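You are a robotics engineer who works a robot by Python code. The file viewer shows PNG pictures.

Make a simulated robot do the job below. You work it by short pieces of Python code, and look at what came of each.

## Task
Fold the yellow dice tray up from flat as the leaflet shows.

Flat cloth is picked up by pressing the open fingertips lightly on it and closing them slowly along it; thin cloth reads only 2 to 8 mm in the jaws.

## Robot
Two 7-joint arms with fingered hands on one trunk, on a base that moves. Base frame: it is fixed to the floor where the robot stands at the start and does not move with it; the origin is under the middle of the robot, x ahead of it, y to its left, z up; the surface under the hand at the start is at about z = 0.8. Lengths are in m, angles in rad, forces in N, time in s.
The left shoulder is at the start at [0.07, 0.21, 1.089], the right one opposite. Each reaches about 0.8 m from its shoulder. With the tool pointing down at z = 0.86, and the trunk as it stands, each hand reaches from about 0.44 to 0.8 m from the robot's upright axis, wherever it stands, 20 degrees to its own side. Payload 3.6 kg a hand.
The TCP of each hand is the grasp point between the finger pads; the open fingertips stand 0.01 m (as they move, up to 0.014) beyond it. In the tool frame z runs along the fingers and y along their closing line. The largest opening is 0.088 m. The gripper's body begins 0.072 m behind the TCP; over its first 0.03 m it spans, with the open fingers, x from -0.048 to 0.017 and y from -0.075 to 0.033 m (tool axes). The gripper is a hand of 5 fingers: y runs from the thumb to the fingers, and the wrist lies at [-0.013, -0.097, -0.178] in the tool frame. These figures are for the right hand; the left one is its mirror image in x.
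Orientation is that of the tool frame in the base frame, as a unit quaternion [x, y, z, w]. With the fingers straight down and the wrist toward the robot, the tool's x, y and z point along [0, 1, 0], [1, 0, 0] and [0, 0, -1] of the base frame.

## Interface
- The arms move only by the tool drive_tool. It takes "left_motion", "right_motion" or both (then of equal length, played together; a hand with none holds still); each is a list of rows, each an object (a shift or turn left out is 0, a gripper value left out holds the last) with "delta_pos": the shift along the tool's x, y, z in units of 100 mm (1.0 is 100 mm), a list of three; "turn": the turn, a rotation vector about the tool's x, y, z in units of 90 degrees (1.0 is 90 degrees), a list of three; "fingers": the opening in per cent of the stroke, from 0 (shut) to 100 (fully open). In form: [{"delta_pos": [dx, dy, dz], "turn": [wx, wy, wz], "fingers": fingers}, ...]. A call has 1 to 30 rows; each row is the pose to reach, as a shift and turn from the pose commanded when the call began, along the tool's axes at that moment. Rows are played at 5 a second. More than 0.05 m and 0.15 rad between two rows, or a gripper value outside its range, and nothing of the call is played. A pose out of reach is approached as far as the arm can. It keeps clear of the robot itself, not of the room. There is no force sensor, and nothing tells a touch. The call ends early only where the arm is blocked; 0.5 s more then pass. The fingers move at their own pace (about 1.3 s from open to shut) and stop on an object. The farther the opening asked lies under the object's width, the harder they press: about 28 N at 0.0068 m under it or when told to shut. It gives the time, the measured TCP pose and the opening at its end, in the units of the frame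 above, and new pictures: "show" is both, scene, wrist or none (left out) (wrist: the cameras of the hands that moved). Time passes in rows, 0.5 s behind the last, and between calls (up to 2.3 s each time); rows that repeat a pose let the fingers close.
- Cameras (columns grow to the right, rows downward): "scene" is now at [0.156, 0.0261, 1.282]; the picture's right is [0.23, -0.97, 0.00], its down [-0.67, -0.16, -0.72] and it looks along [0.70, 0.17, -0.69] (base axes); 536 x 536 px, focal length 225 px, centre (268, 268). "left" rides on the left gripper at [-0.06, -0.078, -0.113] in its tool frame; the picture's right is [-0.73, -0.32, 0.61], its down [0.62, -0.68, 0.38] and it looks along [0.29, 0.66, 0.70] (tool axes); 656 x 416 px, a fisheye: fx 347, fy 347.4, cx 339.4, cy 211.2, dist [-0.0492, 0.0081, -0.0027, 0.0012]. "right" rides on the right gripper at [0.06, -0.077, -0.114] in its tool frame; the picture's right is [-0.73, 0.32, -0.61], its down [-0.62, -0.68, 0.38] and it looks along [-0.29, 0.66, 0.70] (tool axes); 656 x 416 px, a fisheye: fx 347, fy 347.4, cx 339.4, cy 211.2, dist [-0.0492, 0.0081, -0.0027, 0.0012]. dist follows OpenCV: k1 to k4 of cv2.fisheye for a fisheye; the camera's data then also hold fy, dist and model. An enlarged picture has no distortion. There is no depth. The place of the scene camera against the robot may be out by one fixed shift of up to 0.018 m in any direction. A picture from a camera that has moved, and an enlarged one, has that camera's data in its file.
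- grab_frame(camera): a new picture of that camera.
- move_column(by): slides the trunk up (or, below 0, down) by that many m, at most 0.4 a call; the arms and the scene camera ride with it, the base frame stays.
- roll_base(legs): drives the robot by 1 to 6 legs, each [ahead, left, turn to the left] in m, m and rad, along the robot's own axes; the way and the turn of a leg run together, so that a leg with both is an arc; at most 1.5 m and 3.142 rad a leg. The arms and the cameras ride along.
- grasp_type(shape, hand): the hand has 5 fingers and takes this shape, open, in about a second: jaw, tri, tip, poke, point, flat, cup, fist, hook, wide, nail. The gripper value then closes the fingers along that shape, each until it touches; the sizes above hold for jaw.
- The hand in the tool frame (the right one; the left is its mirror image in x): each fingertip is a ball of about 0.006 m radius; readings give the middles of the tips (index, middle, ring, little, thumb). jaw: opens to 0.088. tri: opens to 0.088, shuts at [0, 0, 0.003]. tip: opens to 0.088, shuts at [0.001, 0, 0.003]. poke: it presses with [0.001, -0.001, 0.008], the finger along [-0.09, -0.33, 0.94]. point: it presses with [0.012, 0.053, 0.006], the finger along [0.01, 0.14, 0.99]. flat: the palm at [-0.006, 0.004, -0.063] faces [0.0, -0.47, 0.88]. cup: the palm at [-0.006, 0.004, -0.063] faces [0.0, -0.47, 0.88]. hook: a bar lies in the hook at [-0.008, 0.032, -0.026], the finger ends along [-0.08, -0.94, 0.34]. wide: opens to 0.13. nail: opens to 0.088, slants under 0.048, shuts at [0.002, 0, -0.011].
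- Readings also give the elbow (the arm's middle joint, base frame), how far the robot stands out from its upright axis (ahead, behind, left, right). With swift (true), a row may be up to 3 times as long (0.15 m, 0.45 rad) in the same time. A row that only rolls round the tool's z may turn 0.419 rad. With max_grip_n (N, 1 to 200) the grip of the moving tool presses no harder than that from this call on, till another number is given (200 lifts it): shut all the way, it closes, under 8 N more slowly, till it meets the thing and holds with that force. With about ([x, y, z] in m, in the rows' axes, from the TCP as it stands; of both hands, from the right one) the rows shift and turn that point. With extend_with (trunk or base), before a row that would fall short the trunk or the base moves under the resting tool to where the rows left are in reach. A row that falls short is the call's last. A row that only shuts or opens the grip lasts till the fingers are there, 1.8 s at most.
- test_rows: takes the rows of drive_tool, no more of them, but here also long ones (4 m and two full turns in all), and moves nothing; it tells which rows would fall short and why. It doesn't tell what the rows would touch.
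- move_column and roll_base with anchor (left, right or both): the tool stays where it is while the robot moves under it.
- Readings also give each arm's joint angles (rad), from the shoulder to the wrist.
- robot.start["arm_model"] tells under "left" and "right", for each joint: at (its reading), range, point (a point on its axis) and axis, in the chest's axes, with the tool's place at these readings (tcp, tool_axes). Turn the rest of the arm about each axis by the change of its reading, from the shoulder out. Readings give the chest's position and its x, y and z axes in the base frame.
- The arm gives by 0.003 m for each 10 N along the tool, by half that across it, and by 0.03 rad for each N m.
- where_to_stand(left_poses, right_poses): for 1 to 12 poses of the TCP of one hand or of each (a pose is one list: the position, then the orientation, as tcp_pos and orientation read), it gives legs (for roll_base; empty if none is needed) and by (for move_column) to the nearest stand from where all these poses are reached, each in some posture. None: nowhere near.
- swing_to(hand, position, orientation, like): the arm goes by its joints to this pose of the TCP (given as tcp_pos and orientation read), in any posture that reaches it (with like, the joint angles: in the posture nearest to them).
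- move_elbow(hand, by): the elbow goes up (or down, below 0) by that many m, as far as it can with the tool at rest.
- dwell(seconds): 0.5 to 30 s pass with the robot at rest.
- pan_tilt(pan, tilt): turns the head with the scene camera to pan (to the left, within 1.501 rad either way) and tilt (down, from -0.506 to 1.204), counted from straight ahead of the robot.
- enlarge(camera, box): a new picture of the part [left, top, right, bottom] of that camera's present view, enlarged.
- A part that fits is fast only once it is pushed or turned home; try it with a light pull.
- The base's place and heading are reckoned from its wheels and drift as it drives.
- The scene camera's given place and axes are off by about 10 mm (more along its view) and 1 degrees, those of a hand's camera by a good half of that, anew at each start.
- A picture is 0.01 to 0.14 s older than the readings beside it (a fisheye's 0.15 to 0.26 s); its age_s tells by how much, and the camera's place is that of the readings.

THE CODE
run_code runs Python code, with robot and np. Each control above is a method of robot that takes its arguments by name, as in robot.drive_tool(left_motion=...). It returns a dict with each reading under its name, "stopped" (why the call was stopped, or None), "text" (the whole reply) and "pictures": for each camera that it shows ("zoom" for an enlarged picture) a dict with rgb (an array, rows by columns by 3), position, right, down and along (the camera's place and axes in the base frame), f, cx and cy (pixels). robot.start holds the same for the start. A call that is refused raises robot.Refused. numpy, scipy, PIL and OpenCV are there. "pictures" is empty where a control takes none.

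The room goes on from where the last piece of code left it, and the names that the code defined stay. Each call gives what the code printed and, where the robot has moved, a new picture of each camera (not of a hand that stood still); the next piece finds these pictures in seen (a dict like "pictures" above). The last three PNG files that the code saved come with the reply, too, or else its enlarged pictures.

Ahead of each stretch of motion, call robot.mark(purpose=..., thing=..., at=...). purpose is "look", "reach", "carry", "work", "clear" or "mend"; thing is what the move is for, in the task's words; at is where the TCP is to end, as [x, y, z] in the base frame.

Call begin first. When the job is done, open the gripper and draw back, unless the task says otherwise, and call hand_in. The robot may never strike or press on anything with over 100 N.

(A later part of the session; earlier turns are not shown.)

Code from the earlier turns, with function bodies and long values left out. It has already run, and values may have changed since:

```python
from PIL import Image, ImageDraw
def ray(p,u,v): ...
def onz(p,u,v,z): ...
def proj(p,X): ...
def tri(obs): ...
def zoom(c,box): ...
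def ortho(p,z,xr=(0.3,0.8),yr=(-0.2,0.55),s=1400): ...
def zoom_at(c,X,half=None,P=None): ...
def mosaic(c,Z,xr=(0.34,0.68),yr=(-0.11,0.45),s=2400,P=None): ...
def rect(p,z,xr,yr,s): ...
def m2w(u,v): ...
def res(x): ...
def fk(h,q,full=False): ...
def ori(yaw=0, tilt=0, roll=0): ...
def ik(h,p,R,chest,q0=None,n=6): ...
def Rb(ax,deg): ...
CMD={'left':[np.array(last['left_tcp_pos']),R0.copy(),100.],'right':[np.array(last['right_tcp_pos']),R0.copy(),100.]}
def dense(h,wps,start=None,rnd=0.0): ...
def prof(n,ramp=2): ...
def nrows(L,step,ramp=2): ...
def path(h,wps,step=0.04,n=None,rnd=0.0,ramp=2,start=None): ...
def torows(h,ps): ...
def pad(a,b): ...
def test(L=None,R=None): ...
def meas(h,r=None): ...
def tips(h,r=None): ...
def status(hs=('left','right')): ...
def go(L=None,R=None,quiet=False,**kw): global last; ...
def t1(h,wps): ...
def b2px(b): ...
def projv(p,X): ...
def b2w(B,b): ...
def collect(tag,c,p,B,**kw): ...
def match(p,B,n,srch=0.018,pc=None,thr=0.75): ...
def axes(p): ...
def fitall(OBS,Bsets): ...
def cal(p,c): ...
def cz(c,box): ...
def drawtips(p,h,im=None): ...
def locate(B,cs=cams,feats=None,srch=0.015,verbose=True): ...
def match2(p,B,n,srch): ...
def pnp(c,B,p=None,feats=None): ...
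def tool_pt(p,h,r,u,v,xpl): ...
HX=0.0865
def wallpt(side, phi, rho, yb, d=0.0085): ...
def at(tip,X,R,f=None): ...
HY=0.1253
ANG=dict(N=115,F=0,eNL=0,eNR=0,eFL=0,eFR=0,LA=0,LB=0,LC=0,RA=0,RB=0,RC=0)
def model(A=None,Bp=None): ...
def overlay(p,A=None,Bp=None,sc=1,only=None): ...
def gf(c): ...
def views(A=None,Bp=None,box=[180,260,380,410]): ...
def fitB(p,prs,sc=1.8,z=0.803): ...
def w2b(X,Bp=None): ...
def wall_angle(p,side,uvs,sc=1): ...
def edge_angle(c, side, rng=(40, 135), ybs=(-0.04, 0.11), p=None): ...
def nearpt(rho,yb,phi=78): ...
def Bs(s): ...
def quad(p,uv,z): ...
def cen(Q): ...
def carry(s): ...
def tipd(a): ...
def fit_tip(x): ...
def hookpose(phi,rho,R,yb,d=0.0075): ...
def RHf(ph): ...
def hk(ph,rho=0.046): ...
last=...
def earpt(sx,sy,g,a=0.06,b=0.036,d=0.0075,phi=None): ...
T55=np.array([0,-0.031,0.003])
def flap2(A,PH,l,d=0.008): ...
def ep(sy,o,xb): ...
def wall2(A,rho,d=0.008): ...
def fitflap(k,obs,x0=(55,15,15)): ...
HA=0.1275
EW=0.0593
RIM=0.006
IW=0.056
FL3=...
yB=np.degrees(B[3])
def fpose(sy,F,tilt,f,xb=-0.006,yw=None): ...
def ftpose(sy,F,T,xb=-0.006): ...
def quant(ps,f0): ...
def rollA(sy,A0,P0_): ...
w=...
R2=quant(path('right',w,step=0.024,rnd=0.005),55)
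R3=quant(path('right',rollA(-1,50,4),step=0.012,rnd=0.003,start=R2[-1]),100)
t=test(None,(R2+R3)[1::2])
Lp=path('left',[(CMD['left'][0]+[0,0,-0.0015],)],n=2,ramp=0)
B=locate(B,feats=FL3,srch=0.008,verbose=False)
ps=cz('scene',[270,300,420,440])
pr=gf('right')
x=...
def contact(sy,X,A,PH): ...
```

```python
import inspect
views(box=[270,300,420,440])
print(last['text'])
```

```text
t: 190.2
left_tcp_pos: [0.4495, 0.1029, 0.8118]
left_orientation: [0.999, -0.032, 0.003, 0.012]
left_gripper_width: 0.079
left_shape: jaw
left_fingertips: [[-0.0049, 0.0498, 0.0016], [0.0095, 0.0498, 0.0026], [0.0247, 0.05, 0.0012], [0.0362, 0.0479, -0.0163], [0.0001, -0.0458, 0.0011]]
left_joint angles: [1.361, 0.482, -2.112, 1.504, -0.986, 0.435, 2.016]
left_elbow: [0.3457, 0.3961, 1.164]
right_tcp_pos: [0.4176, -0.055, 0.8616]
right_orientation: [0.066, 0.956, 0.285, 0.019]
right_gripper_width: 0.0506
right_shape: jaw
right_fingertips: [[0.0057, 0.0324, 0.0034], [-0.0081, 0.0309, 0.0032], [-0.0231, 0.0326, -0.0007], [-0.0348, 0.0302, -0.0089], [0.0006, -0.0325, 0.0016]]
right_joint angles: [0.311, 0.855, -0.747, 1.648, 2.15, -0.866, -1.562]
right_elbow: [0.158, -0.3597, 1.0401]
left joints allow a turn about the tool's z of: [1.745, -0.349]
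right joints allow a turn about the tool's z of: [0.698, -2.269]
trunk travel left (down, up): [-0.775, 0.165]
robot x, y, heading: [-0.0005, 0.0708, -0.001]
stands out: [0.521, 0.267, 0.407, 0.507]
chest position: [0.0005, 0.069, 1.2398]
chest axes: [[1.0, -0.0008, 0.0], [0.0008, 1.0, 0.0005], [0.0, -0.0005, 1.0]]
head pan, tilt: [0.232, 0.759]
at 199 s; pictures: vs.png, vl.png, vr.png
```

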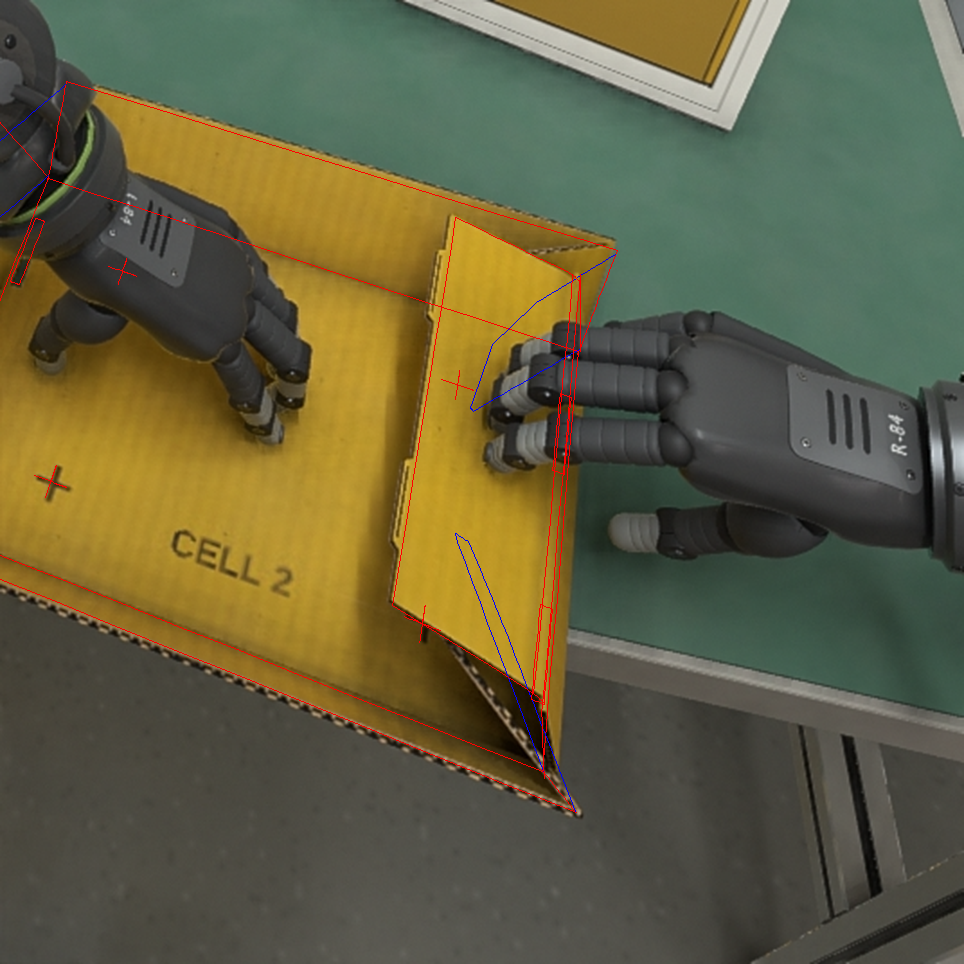

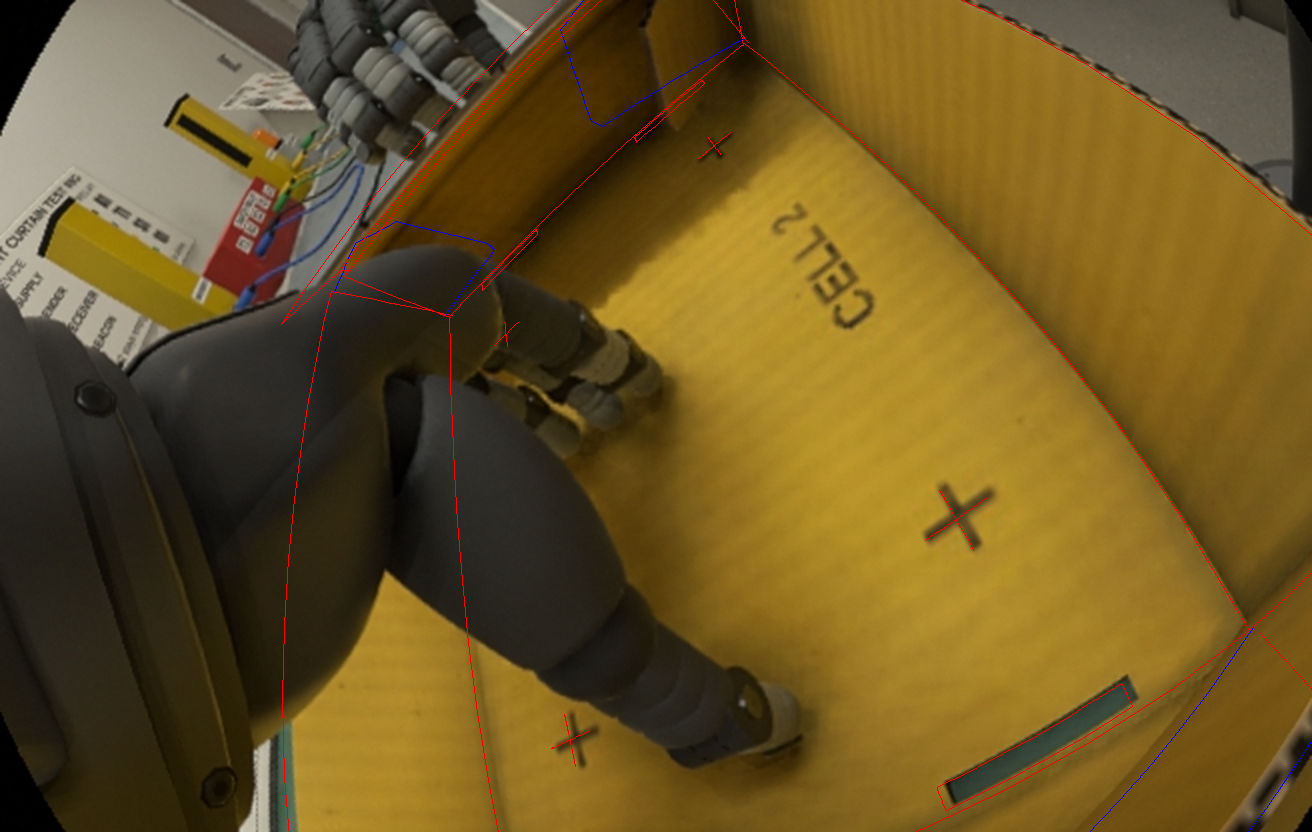

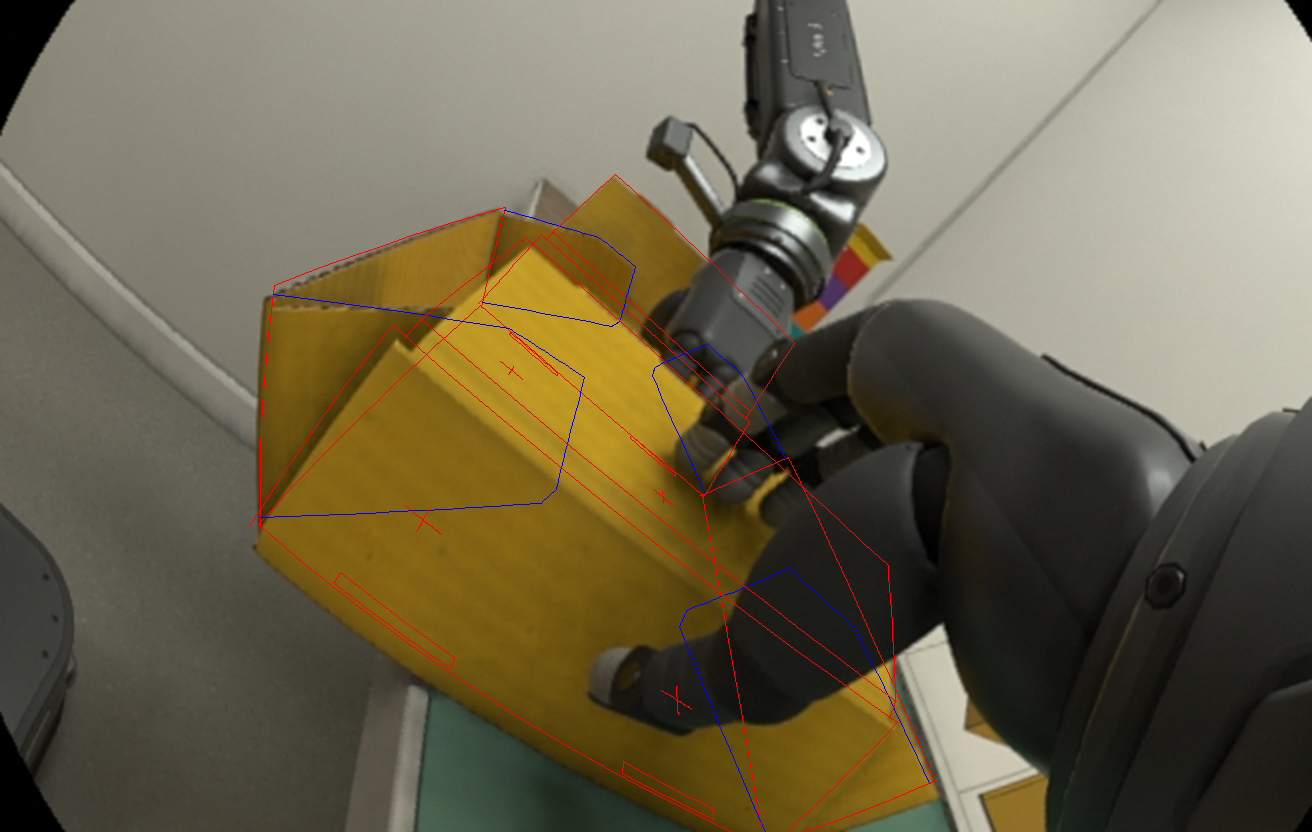

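```python
yB=np.degrees(B[3])
T_=tips('right');print([np.round(w2b(t),4) for t in T_]);print([np.round(contact(-1,t,105.4,54.6),4) for t in T_[:3]])
p0=fpose(-1,flap2(105.4,54.6,0.026),32.7,58.7);print(p0[0]-CMD['right'][0], w2b(CMD['right'][0]), w2b(p0[0]))
w=[fpose(-1,flap2(99,66,0.026),33,54),fpose(-1,flap2(92,80,0.026),33,48)]
print([np.round(x[0]-CMD['right'][0],4) for x in w])
print(flap2(105.4,54.6,.026),flap2(99,66,.026),flap2(92,80,.026))
for x in w: print(np.round(w2b(x[0]+x[1]@np.array([0,-(0.0065+0.0435*x[2]/100),0.002])),4))
```

```text
[array([-0.0138, -0.0841,  0.0735]), array([-0.    , -0.0853,  0.0728]), array([ 0.015 , -0.0859,  0.077 ]), array([ 0.0267, -0.0924,  0.0825]), array([-0.0084, -0.1393,  0.0395])]
[array([0.0268, 0.0045]), array([0.0254, 0.0043]), array([0.0262, 0.0085])]
[-0.0008 -0.001   0.0024] [-0.0054 -0.1134  0.0593] [-0.006  -0.1146  0.0617]
[array([-0.0013, -0.0044,  0.0028]), array([-0.0018, -0.0078,  0.002 ])]
[-0.0415  0.078 ] [-0.0363  0.0775] [-0.0307  0.0753]
[-0.006  -0.142   0.0442]
[-0.006  -0.1433  0.0448]
at 199 s; pictures: none, as the robot has not moved
```

```python
F0=flap2(105.4,54.6,0.026); OFF=CMD['right'][0]-fpose(-1,F0,32.7,58.7)[0]
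def fp(F,t,f,sy=-1):
    p,R,f=fpose(sy,np.array(F),t,f);return (p+OFF,R,f)
w=[fp(F0+[0.004,-0.0015],32.7,54),fp(F0+[0.009,-0.004],32.7,49),fp(F0+[0.0125,-0.0065],32.7,44)]
Rr=quant(path('right',w,n=7),CMD['right'][2])
print([round(r[2],1) for r in Rr])
t=test(R=Rr)
if 'short' not in t['text']:
    robot.mark(purpose='mend',thing='right end wall of the yellow dice tray: bring it back upright while folding the inner wall',at=list(map(float,Rr[-1][0])))
    go(R=Rr)
    print([np.round(w2b(t),4) for t in tips('right')])
    ANG.update(RA=89,RB=44,RC=44,N=78,F=78,eNR=100,eFR=100)
    views(box=[270,300,420,440])
```

```text
[58.7, 58.7, 53.5, 53.5, 48.1, 48.1, 44.0]
every row is in reach
right fingertips at the last pose, as now bent (base frame): [[0.418, -0.033, 0.873], [0.433, -0.036, 0.873], [0.445, -0.038, 0.877], [0.456, -0.046, 0.884], [0.415, -0.088, 0.84]]
right pos [ 0.4184 -0.0633  0.8622] err mm [-0.7 -0.4  2.9] rot deg [ 0.4 -0.3  0. ] w 0.0341 q [0.295, 0.866, -0.733, 1.649, 2.159, -0.867, -1.576]
   tips tool [0.0048, 0.0237, 0.0034] [-0.0097, 0.0248, 0.0025] [0.0016, -0.0204, 0.0021] world idx [ 0.4167 -0.0411  0.8723] th [ 0.4146 -0.0789  0.8493]
[array([-0.0108, -0.0994,  0.0693]), array([ 0.0036, -0.0989,  0.0707]), array([ 0.0165, -0.0992,  0.0734]), array([ 0.0291, -0.1037,  0.0829]), array([-0.0075, -0.137 ,  0.0463])]
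at 205 s; pictures: scene, right, vs.png, vl.png, vr.png
```

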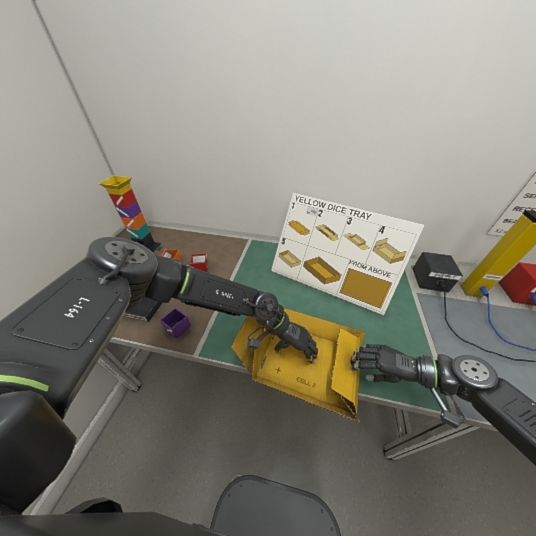

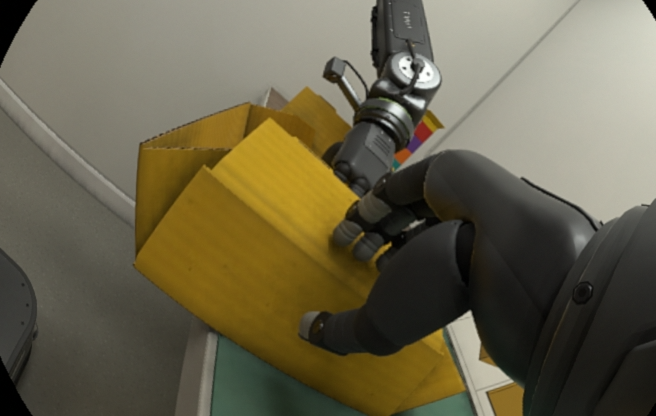

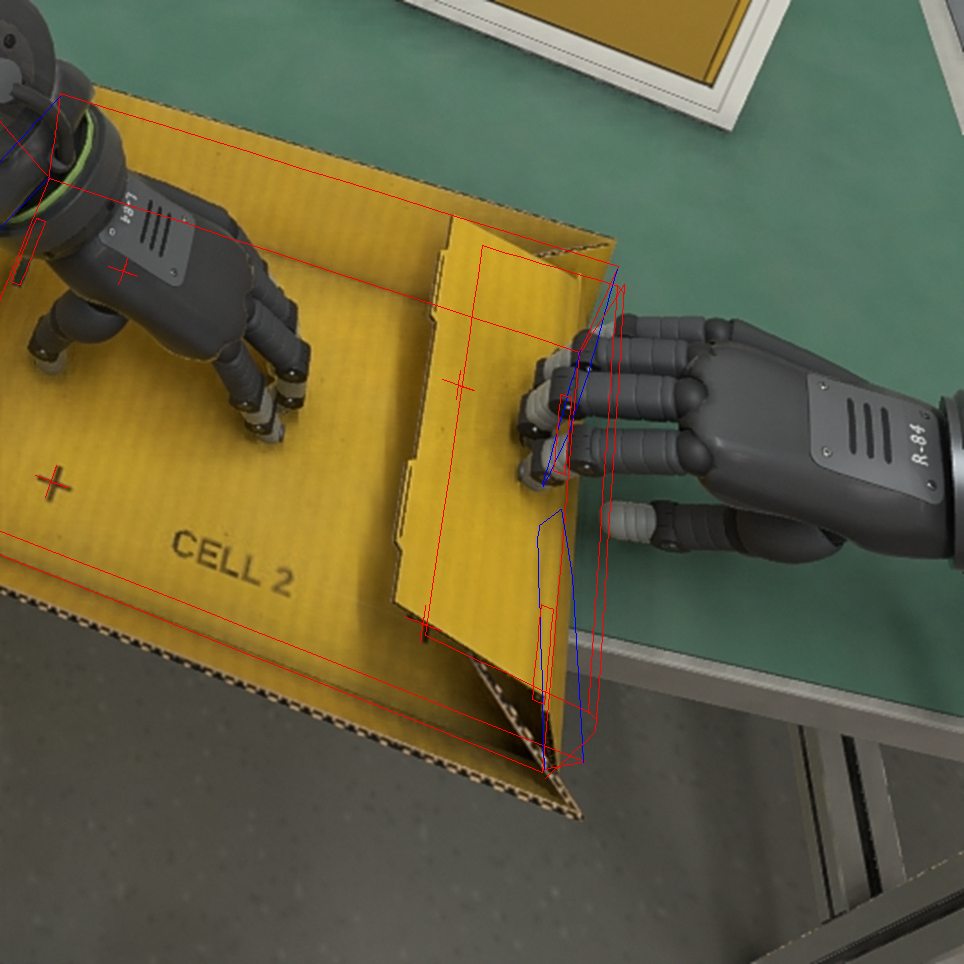

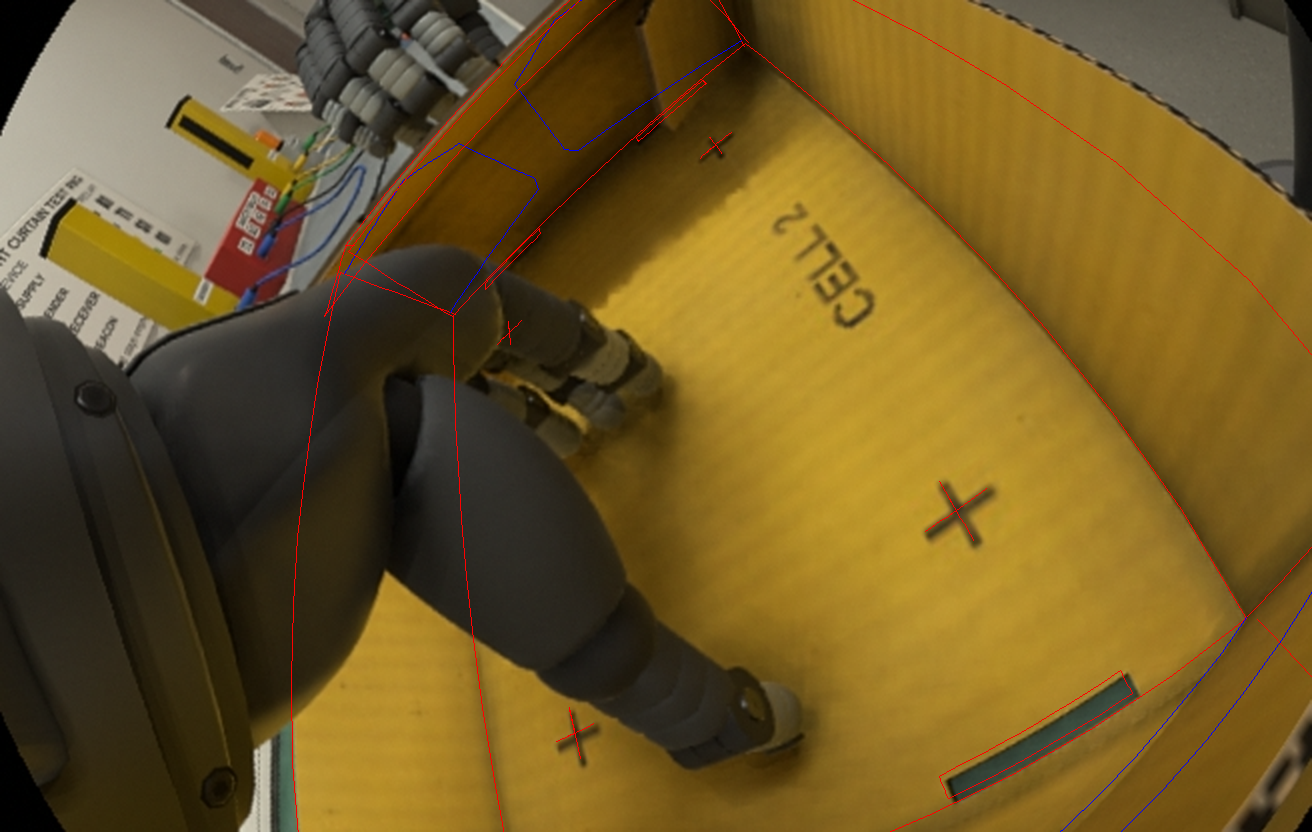

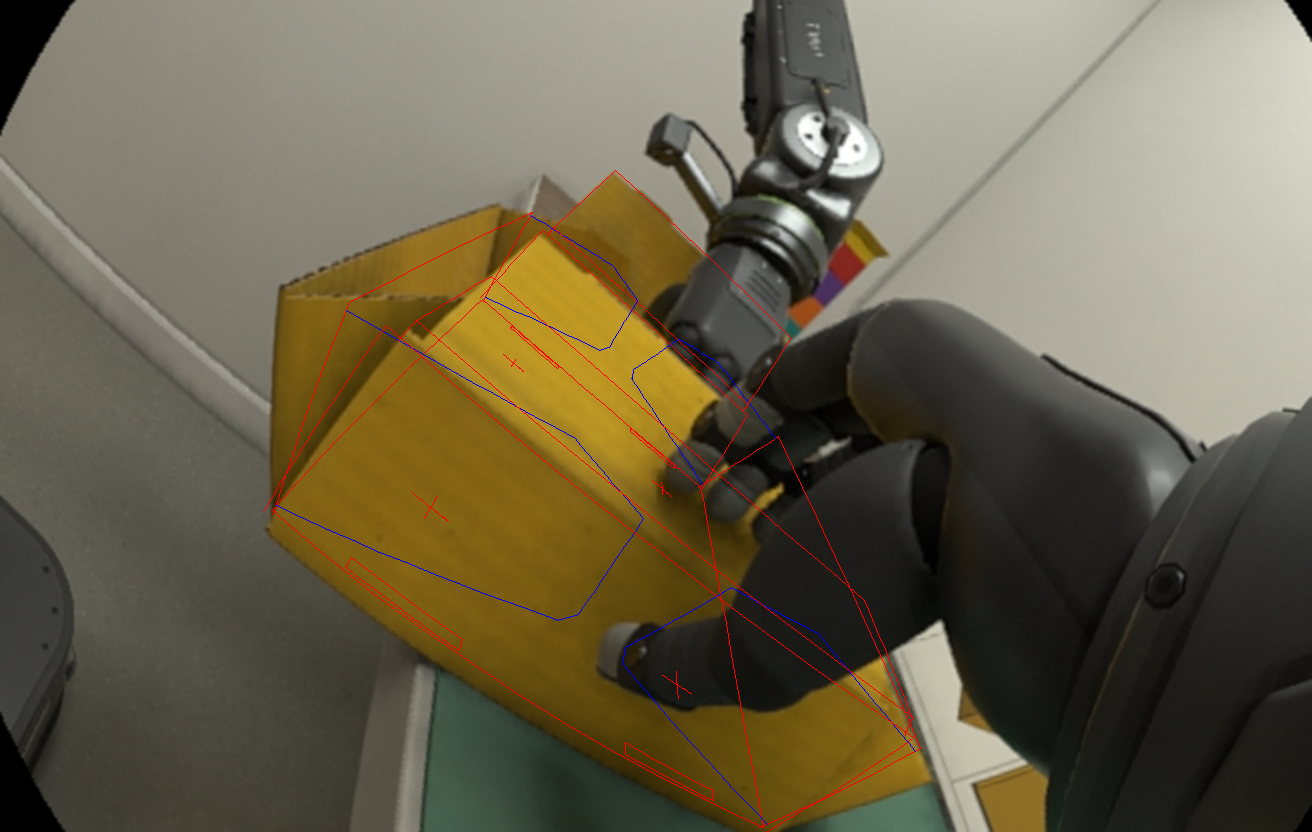

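```python
import time
EARP=np.array([(0.0015,0.0045),(0.077,0.0045),(0.0803,0.008),(0.0803,0.0395),(0.0565,0.0505),(0.0015,0.0545)])
def frames(q):
    # local coords: x across, y outward from end crease, z from card mid-plane. q=[A,B,C,phiN,phiF,gN,gF] rad
    P={};o=np.zeros(3);a=0;ex=np.array([1.,0,0])
    for i,(nm,l,w0,w1) in enumerate((('A',EW,0.0865,0.0865),('B',RIM,0.0825,0.0825),('C',IW,0.0825,0.0793))):
        a+=q[i];u=np.array([0,np.cos(a),np.sin(a)])
        P[nm]=(o,ex,u,np.array([(-w0,0),(w0,0),(w1,l),(-w1,l)]));o=o+l*u
    for j,sx in enumerate((-1,1)):
        f=q[3+j];g=q[5+j];u=np.array([sx*np.cos(f),0,np.sin(f)]);n=np.array([-sx*np.sin(f),0,np.cos(f)])
        w=np.array([0,np.cos(g),0])+n*np.sin(g)
        P['e%d'%j]=(np.array([sx*HX,HY-HA-0.001,0]),w,u,EARP)
    return P
def closest(pl,X):
    o,e1,e2,pg=pl;uv=np.stack([(X-o)@e1,(X-o)@e2],1)
    a=pg;b=np.roll(pg,-1,0);d=b-a
    r=uv[:,None,:]-a[None];cr=d[None,:,0]*r[:,:,1]-d[None,:,1]*r[:,:,0];ins=(cr>=0).all(1)
    t=np.clip((r*d).sum(2)/(d*d).sum(1),0,1);c=a[None]+t[...,None]*d[None];k=((c-uv[:,None])**2).sum(2).argmin(1)
    cu=np.where(ins[:,None],uv,c[np.arange(len(X)),k]);return cu
def pt(pl,uv): return pl[0]+uv[...,:1]*pl[1]+uv[...,1:]*pl[2]
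def edge(pg,i,n): return pg[i]+(pg[(i+1)%len(pg)]-pg[i])*np.linspace(0,1,n)[:,None]
EE=np.vstack([edge(EARP,3,4),edge(EARP,4,14)[1:],EARP[2:3]])
def contacts(q,tipsX):
    P=frames(q);C=[]
    def add(n1,uv1,X,n2,rad):
        cu=closest(P[n2],X);Y=pt(P[n2],cu);d=np.linalg.norm(X-Y,axis=1);k=d.argmin()
        if d[k]<rad+0.002: C.append((n1,None if uv1 is None else uv1[k],X[k],n2,cu[k],(X[k]-Y[k])/d[k],d[k]-rad))
    for j in (0,1):
        e='e%d'%j;X=pt(P[e],EE)
        for nm in 'ABC':
            add(e,EE,X,nm,0.003)
            uv=edge(P[nm][3],3 if j==0 else 1,12 if nm!='B' else 2)
            if nm=='A': uv=uv[uv[:,1]>0.02]
            add(nm,uv,pt(P[nm],uv),e,0.003)
    for i,X in enumerate(tipsX):
        for nm in 'ABC': add(i,None,X[None],nm,0.0075)
    return P,C
from scipy.optimize import minimize
def simulate(q,rest,mx,traj,mu=0.4,muf=0.4,kap=1.3,hold=None,ke=0.32,kl=1.42,every=5,verbose=True):
    q=np.radians(np.array(q,float));rest=np.radians(np.array(rest,float));K=np.array([1,kap,kap,kl,kl,ke,ke])*0.1
    mx=np.radians(np.array(mx,float));prev=traj[0];out=[];Kc=2e4
    for it,TX in enumerate(traj):
        q0=q.copy();P0=frames(q0);Nn={}
        for inner in range(6):
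            P,C=contacts(q,TX);Pj=[frames(q+1e-5*np.eye(7)[i]) for i in range(7)];rows=[]
            for n1,uv1,X,n2,cu,n,gap in C:
                f=lambda P_,T_:(T_[n1] if uv1 is None else pt(P_[n1],uv1))-pt(P_[n2],cu)
                r=f(P,TX);J=np.stack([(f(Pp,TX)-r)/1e-5 for Pp in Pj],1);s=r-f(P0,prev);Tn=np.eye(3)-np.outer(n,n)
                rows.append(((n1,n2),gap,n@J,Tn@s,Tn@J,muf if uv1 is None else mu))
            def E(dq):
                qq=q+dq;e=0.5*(K*(qq-rest)**2).sum()+0.5*0.05*(dq**2).sum();g=K*(qq-rest)+0.05*dq
                for j in (0,1):
                    lim=np.radians(92)
                    if qq[3+j]>lim: e+=25*(qq[3+j]-lim)**2;g[3+j]+=50*(qq[3+j]-lim)
                if hold is not None and qq[4]<np.radians(hold): e+=25*(qq[4]-np.radians(hold))**2;g[4]+=50*(qq[4]-np.radians(hold))
                for key,gap,Jn,s,Jt,m in rows:
                    d=gap+Jn@dq
                    if d<0: e+=0.5*Kc*d*d;g+=Kc*d*Jn
                    N=NN.get(key,0)
                    if N>0:
                        v=s+Jt@dq;nv=np.sqrt(v@v+(3e-5)**2);e+=m*N*nv;g+=m*N*(v@Jt)/nv
                return e*1e3,g*1e3
            if it==0 and inner==0: NN={}
            dq=minimize(E,np.zeros(7),jac=True,method='L-BFGS-B',bounds=[(-0.03,0.03)]*7).x
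            new={}
            for key,gap,Jn,s,Jt,m in rows: new[key]=max(0,-Kc*(gap+Jn@dq))
            NN={k:0.5*NN.get(k,0)+0.5*v for k,v in new.items()}
            q=q+dq
        mx=np.maximum(mx,q);rest=np.maximum(rest,0.61*(mx-np.radians(11)));prev=TX
        fl=[(round(c[4][1],3)) for c in C if c[0]==0 and c[3]=='C']
        out.append((np.degrees(q),fl,dict(NN)))
        if verbose and (it%every==0 or it==len(traj)-1): print(it,np.round(TX[0][1:],4),np.degrees(q).round(0),'l',fl,{str(k[0])+k[1]:round(v,1) for k,v in NN.items() if v>0.1})
    return np.degrees(q),np.degrees(rest),np.degrees(mx),out
def tr(wps,st=0.001):
    W=np.array(wps,float);o=[]
    for a,b in zip(W[:-1],W[1:]):
        n=max(1,int(np.abs(b-a).max()/st))
        for u in np.arange(n)/n: o.append(a+(b-a)*u)
    o.append(W[-1]);return [np.array([[0,*x[2*i:2*i+2]] for i in range(len(x)//2)]) for x in o]
t0=time.time()
old=[flap2(56,12,.040),flap2(63,18,.040),flap2(75,24,.041),flap2(82,42,.042),flap2(84,64,.043),[-0.0427,0.0775],[-0.029,0.072]]
r=simulate([55,6,6,76,76,78,78],[52,6,6,76,76,78,78],[96,20,20,135,135,138,138],tr(old,0.0015),every=6)
print(time.time()-t0)
```

```text
0 [0.0584 0.0886] [55.  7.  7. 76. 76. 78. 78.] l [np.float64(0.04)] {}
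6 [0.0491 0.0935] [60.  9.  8. 76. 76. 79. 79.] l [np.float64(0.04)] {'0C': np.float64(0.1)}
12 [0.0399 0.0978] [64. 10. 10. 75. 75. 80. 80.] l [np.float64(0.04)] {'0C': np.float64(0.2)}
18 [0.0308 0.1007] [68. 12. 11. 75. 75. 82. 82.] l [np.float64(0.04)] {'0C': np.float64(0.3)}
24 [0.0217 0.1036] [72. 13. 12. 75. 75. 83. 83.] l [np.float64(0.041)] {'0C': np.float64(0.3)}
30 [0.0126 0.1048] [75. 15. 14. 75. 75. 85. 85.] l [np.float64(0.041)] {'0C': np.float64(0.4)}
36 [0.0036 0.1044] [79. 16. 15. 75. 75. 86. 86.] l [np.float64(0.04)] {'0C': np.float64(0.5)}
42 [-0.0054  0.1041] [84. 17. 16. 75. 75. 88. 88.] l [np.float64(0.04)] {'0C': np.float64(0.5)}
48 [-0.0146  0.1014] [86. 21. 19. 75. 75. 88. 88.] l [np.float64(0.04)] {'0C': np.float64(0.7)}
54 [-0.024   0.0964] [89. 26. 22. 76. 76. 91. 91.] l [np.float64(0.038)] {'0C': np.float64(0.9)}
60 [-0.0329  0.089 ] [91. 32. 27. 76. 76. 94. 94.] l [np.float64(0.037)] {'Ae0': np.float64(0.2), 'e0C': np.float64(0.3), 'Ae1': np.float64(0.2), 'e1C': np.float64(0.3), '0C': np.float64(1.1)}
66 [-0.0413  0.0791] [91. 40. 36. 78. 78. 95. 95.] l [np.float64(0.038)] {'Ae0': np.float64(0.2), 'e0C': np.float64(0.5), 'Ae1': np.float64(0.2), 'e1C': np.float64(0.5), '0C': np.float64(1.3)}
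72 [-0.0351  0.0744] [84. 48. 43. 78. 78. 88. 88.] l [np.float64(0.038)] {'e0A': np.float64(0.1), 'e0C': np.float64(0.2), 'e1A': np.float64(0.1), 'e1C': np.float64(0.2), '0C': np.float64(1.4)}
76 [-0.029  0.072] [78. 52. 47. 79. 79. 86. 86.] l [np.float64(0.038)] {'e0A': np.float64(0.2), 'e0C': np.float64(0.4), 'e1A': np.float64(0.2), 'e1C': np.float64(0.4), '0C': np.float64(1.7)}
5.938964605331421
at 205 s; pictures: none, as the robot has not moved
```

```python
print(flap2(96.5,38,.035))
old=[flap2(56,12,.040),flap2(75,24,.041),flap2(96.5,38,.035,0.0075),flap2(105.4,54.6,.026,0.0075)]
TJ_=tr(old,0.002);i1=len(tr(old[:3],0.002))-1
t0=time.time()
for muf,mu,kap,ke,kl in [(0.1,0.2,1.3,0.32,1.42),(0.3,0.3,1.8,0.32,1.42),(0.3,0.3,1.8,0.15,0.7),(0.5,0.3,2.4,0.32,1.42),(0.5,0.5,2.4,0.15,0.7),(0.1,0.4,1.5,0.2,1.0)]:
    q,rs,mx,o=simulate([55,6,6,76,76,78,78],[52,6,6,76,76,78,78],[96,20,20,135,135,138,138],TJ_,mu=mu,muf=muf,kap=kap,ke=ke,kl=kl,verbose=False)
    print((muf,mu,kap,ke,kl),o[i1][0].round(0),o[i1][1],'->',q.round(0),o[-1][1],round(time.time()-t0))
```

```text
[-0.0281  0.0949]
(0.1, 0.2, 1.3, 0.32, 1.42) [90. 28. 24. 76. 76. 92. 92.] [np.float64(0.039)] -> [87. 44. 40. 78. 78. 89. 89.] [np.float64(0.042)] 4
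(0.3, 0.3, 1.8, 0.32, 1.42) [91. 27. 22. 76. 76. 93. 93.] [np.float64(0.038)] -> [92. 42. 36. 77. 77. 98. 98.] [np.float64(0.037)] 8
(0.3, 0.3, 1.8, 0.15, 0.7) [ 93.  25.  21.  76.  76. 101. 101.] [np.float64(0.037)] -> [ 94.  41.  33.  76.  76. 106. 106.] [np.float64(0.035)] 13
(0.5, 0.3, 2.4, 0.32, 1.42) [ 93.  25.  21.  76.  76. 101. 101.] [np.float64(0.037)] -> [ 94.  42.  32.  76.  76. 107. 107.] [np.float64(0.035)] 17
(0.5, 0.5, 2.4, 0.15, 0.7) [ 96.  21.  19.  76.  76. 112. 112.] [np.float64(0.035)] -> [ 98.  38.  30.  74.  74. 120. 120.] [np.float64(0.031)] 20
(0.1, 0.4, 1.5, 0.2, 1.0) [91. 27. 23. 76. 76. 93. 93.] [np.float64(0.038)] -> [92. 42. 37. 78. 78. 97. 97.] [np.float64(0.038)] 24
at 205 s; pictures: none, as the robot has not moved
```

```python
ANG.update(RA=105,RB=29,RC=25.5,N=63,F=68,eNR=135,eFR=135)
overlay(cz('left',[260,0,440,110]),sc=1.5).save('a.png')
Image.fromarray(cz('right',[110,80,330,280])['rgb']).save('b.png')
Image.fromarray(cz('scene',[325,380,375,430])['rgb']).save('c.png')
```

```text
at 208 s; pictures: a.png, b.png, c.png
```

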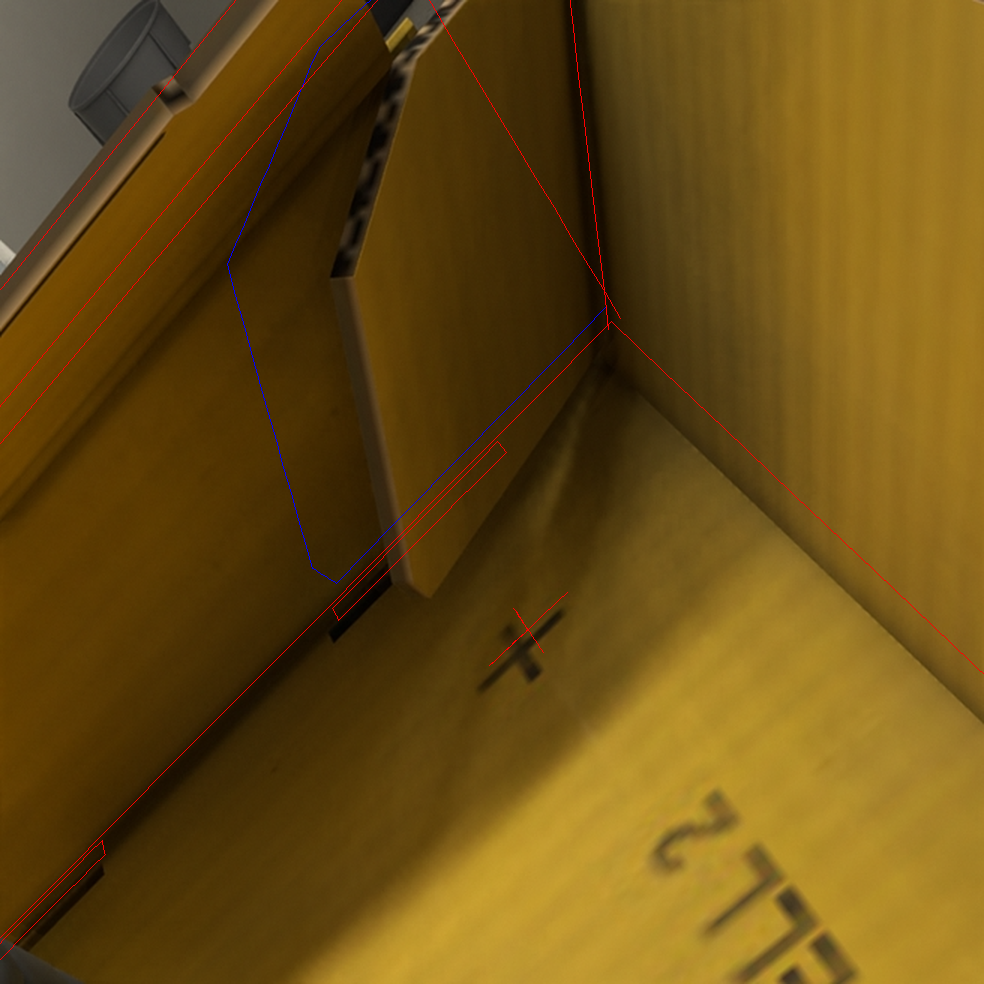

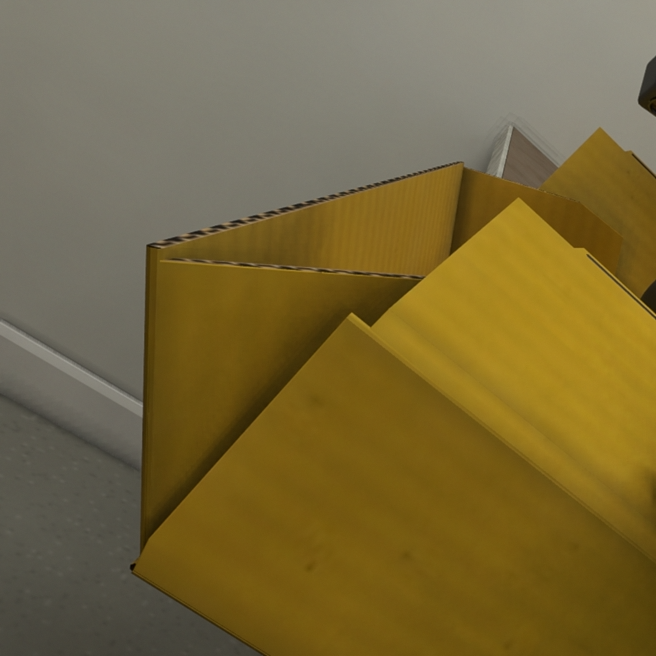

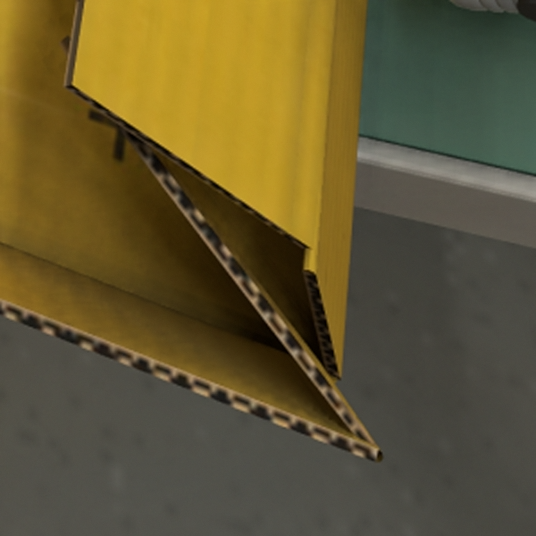

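```python
t0=time.time()
PS=[(0.5,0.4,2.6,0.08,0.8),(0.3,0.3,2.0,0.08,0.8),(0.8,0.4,3.4,0.1,1.0),(0.15,0.3,1.7,0.06,0.6),(0.3,0.3,2.2,0.12,1.2)]
for muf,mu,kap,ke,kl in PS:
    q,rs,mx,o=simulate([55,6,6,74,74,78,78],[52,6,6,74,74,78,78],[96,20,20,130,130,138,138],TJ_,mu=mu,muf=muf,kap=kap,ke=ke,kl=kl,verbose=False)
    print((muf,mu,kap,ke,kl),o[i1][0].round(0),o[i1][1],'->',q.round(0),o[-1][1],round(time.time()-t0))
```

```text
(0.5, 0.4, 2.6, 0.08, 0.8) [ 99.  17.  15.  72.  72. 119. 119.] [np.float64(0.034)] -> [102.  33.  27.  71.  71. 126. 126.] [np.float64(0.028)] 4
(0.3, 0.3, 2.0, 0.08, 0.8) [ 97.  20.  18.  74.  74. 112. 112.] [np.float64(0.035)] -> [ 99.  37.  29.  72.  72. 119. 119.] [np.float64(0.031)] 8
(0.8, 0.4, 3.4, 0.1, 1.0) [101.  14.  13.  71.  71. 123. 123.] [np.float64(0.033)] -> [103.  32.  27.  70.  70. 127. 127.] [np.float64(0.028)] 12
(0.15, 0.3, 1.7, 0.06, 0.6) [ 95.  21.  19.  74.  74. 108. 108.] [np.float64(0.036)] -> [ 99.  37.  30.  72.  72. 118. 118.] [np.float64(0.031)] 17
(0.3, 0.3, 2.2, 0.12, 1.2) [ 96.  20.  18.  73.  73. 111. 111.] [np.float64(0.035)] -> [ 99.  37.  30.  72.  72. 118. 118.] [np.float64(0.031)] 21
at 208 s; pictures: none, as the robot has not moved
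```

```python
src=inspect.getsource(contacts).replace("""    for i,X in enumerate(tipsX):
        for nm in 'ABC': add(i,None,X[None],nm,0.0075)""","""    for nm in 'ABC':
        for lo,hi in ((0,len(tipsX)-1),(len(tipsX)-1,len(tipsX))):
            X=tipsX[lo:hi];cu=closest(P[nm],X);Y=pt(P[nm],cu);d=np.linalg.norm(X-Y,axis=1);k=d.argmin()
            if d[k]<0.0095: C.append((lo+k,None,X[k],nm,cu[k],(X[k]-Y[k])/d[k],d[k]-0.0075))""")
exec(src)
src=inspect.getsource(simulate).replace("rows.append(((n1,n2),gap","rows.append(((n1 if uv1 is not None else ('t' if n1==len(TX)-1 else 'f'),n2),gap").replace("fl=[(round(c[4][1],3)) for c in C if c[0]==0 and c[3]=='C']","fl=[(int(c[0]),float(round(c[4][1],3))) for c in C if c[1] is None and c[3]=='C']").replace("round(v,1) for k,v","float(round(v,1)) for k,v")
exec(src)
def hand2(F,t,f):
    c=np.radians(t-19*(1-f/100));d=np.array([np.sin(c),np.cos(c)])
    pts=[np.array(F)+d*s for s in np.arange(0,0.036,0.0015)]
    tt=np.radians(t);pts.append(np.array(F)+(0.013+0.087*f/100)*np.array([np.cos(tt),-np.sin(tt)]))
    return np.array([[0,*p] for p in pts])
def htr(wps,st=0.002,off=(0,0)):
    W=np.array([[*(np.array(w[0])+off),w[1]*0.001,w[2]*0.0005] for w in wps]);o=[]
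    for a,b in zip(W[:-1],W[1:]):
        n=max(1,int(np.abs(b-a).max()/st))
        for u in np.arange(n)/n: o.append(a+(b-a)*u)
    o.append(W[-1]);return [hand2(x[:2],x[2]*1000,x[3]*2000) for x in o]
def ft(F,T):
    d=np.array(F)-T;return (np.array(F),np.degrees(np.arctan2(d[1],-d[0])),(np.linalg.norm(d)-0.013)/0.087*100)
def hook(A,PH,e=0.004,d=0.0064): return flap2(A,PH,IW+e,d)
for A,PH in [(57,20),(66,26),(76,38),(80,55),(80,75),(80,95),(82,115),(84,135)]: print(A,PH,hook(A,PH).round(4),np.round(ft(hook(A,PH),wall2(A,0.025))[1:],0))
W1=[(hook(55,20)+[0.003,0],45,100),(hook(66,26),45,100),(hook(76,38),48,100),(hook(80,55),50,100),(hook(80,75),48,95),ft(hook(80,95),wall2(80,0.022)),ft(hook(82,115),wall2(82,0.025))]
for muf,mu,kap,ke,kl in PS[:2]:
    print((muf,mu,kap,ke,kl))
    r=simulate([57,10,10,72,72,80,80],[57,10,10,72,72,80,80],[105,28,28,130,130,145,145],htr(W1),mu=mu,muf=muf,kap=kap,ke=ke,kl=kl,every=6)
```

```text
57 20 [0.0544 0.1123] [110. 102.]
66 26 [0.0296 0.1202] [ 97. 102.]
76 38 [-0.0047  0.1209] [ 79. 100.]
80 55 [-0.0294  0.1111] [65. 97.]
80 75 [-0.0441  0.0949] [52. 90.]
80 95 [-0.0526  0.0748] [38. 80.]
82 115 [-0.0556  0.0512] [22. 68.]
84 135 [-0.0497  0.0291] [ 5. 55.]
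(0.5, 0.4, 2.6, 0.08, 0.8)
0 [0.0613 0.1103] [57. 10. 10. 72. 72. 80. 80.] l [] {}
6 [0.0486 0.1143] [59. 11. 11. 73. 73. 82. 82.] l [(0, 0.056)] {}
12 [0.0359 0.1183] [64. 12. 12. 73. 73. 82. 82.] l [(0, 0.056)] {}
18 [0.0235 0.1204] [69. 14. 13. 73. 73. 82. 82.] l [(0, 0.056)] {'fC': 0.3}
24 [0.0114 0.1206] [74. 14. 14. 72. 72. 83. 83.] l [(0, 0.056)] {'fC': 0.3}
30 [-0.0007  0.1209] [79. 15. 14. 72. 72. 86. 86.] l [(0, 0.056)] {'fC': 0.3}
36 [-0.013   0.1176] [84. 17. 16. 72. 72. 87. 87.] l [(0, 0.055)] {'fC': 0.5}
42 [-0.0253  0.1127] [89. 19. 18. 73. 73. 91. 91.] l [(0, 0.053)] {'fC': 0.7}
48 [-0.0368  0.103 ] [93. 23. 22. 73. 73. 99. 99.] l [(0, 0.049)] {'Ae0': 0.2, 'Ae1': 0.2, 'fC': 1.1}
54 [-0.0458  0.0909] [ 96.  29.  27.  73.  73. 111. 111.] l [(0, 0.044)] {'Ae0': 0.3, 'Ae1': 0.3, 'fC': 1.7}
60 [-0.0509  0.0788] [ 97.  38.  34.  73.  73. 114. 114.] l [(0, 0.042)] {'Ae0': 0.9, 'e0C': 0.4, 'Ae1': 0.9, 'e1C': 0.4, 'fC': 2.5}
66 [-0.0537  0.0662] [ 99.  44.  41.  78.  78. 124. 124.] l [(0, 0.04)] {'e0A': 3.1, 'Ae0': 13.7, 'e0C': 23.0, 'e1A': 3.1, 'Ae1': 13.7, 'e1C': 23.0, 'fC': 27.4}
72 [-0.0553  0.0533] [ 98.  52.  50.  77.  77. 124. 124.] l [(0, 0.042)] {'Ae0': 3.8, 'e0C': 39.2, 'Ae1': 3.8, 'e1C': 39.2, 'fC': 13.7}
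73 [-0.0556  0.0512] [ 98.  56.  55.  78.  78. 125. 125.] l [(0, 0.043)] {'Ae0': 4.5, 'e0C': 39.0, 'Ae1': 4.5, 'e1C': 39.0}
(0.3, 0.3, 2.0, 0.08, 0.8)
0 [0.0613 0.1103] [57. 10. 10. 72. 72. 80. 80.] l [] {}
6 [0.0486 0.1143] [59. 11. 11. 73. 73. 82. 82.] l [(0, 0.056)] {}
12 [0.0359 0.1183] [64. 12. 12. 73. 73. 82. 82.] l [(0, 0.056)] {}
18 [0.0235 0.1204] [68. 14. 14. 73. 73. 82. 82.] l [(0, 0.056)] {'fC': 0.3}
24 [0.0114 0.1206] [73. 15. 15. 72. 73. 83. 83.] l [(0, 0.056)] {'fC': 0.3}
30 [-0.0007  0.1209] [78. 16. 16. 72. 72. 85. 85.] l [(0, 0.056)] {'fC': 0.3}
36 [-0.013   0.1176] [82. 18. 18. 72. 72. 87. 87.] l [(0, 0.056)] {'fC': 0.5}
42 [-0.0253  0.1127] [87. 20. 19. 73. 73. 90. 90.] l [(0, 0.054)] {'fC': 0.6}
48 [-0.0368  0.103 ] [92. 24. 23. 73. 73. 96. 96.] l [(0, 0.049)] {'fC': 0.9}
54 [-0.0458  0.0909] [ 95.  31.  28.  73.  73. 105. 105.] l [(0, 0.045)] {'Ae0': 0.2, 'Ae1': 0.2, 'fC': 1.4}
60 [-0.0509  0.0788] [ 96.  38.  34.  74.  74. 112. 112.] l [(0, 0.042)] {'Ae0': 0.6, 'e0C': 0.3, 'Ae1': 0.6, 'e1C': 0.3, 'fC': 1.9}
66 [-0.0537  0.0662] [ 96.  46.  42.  80.  80. 123. 123.] l [(0, 0.042)] {'e0A': 3.1, 'Ae0': 4.9, 'e0C': 7.6, 'e1A': 3.1, 'Ae1': 4.9, 'e1C': 7.6, 'fC': 10.3}
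72 [-0.0553  0.0533] [ 95.  49.  59.  82.  82. 123. 123.] l [(0, 0.047)] {'e0A': 4.3, 'Ae0': 5.1, 'e0C': 14.0, 'e1A': 4.3, 'Ae1': 5.1, 'e1C': 14.0, 'fC': 14.4}
73 [-0.0556  0.0512] [ 95.  49.  60.  82.  82. 123. 123.] l [(0, 0.047)] {'e0A': 3.0, 'Ae0': 2.8, 'e0C': 11.4, 'e1A': 3.0, 'Ae1': 2.8, 'e1C': 11.4, 'fC': 8.1}
at 208 s; pictures: none, as the robot has not moved
```

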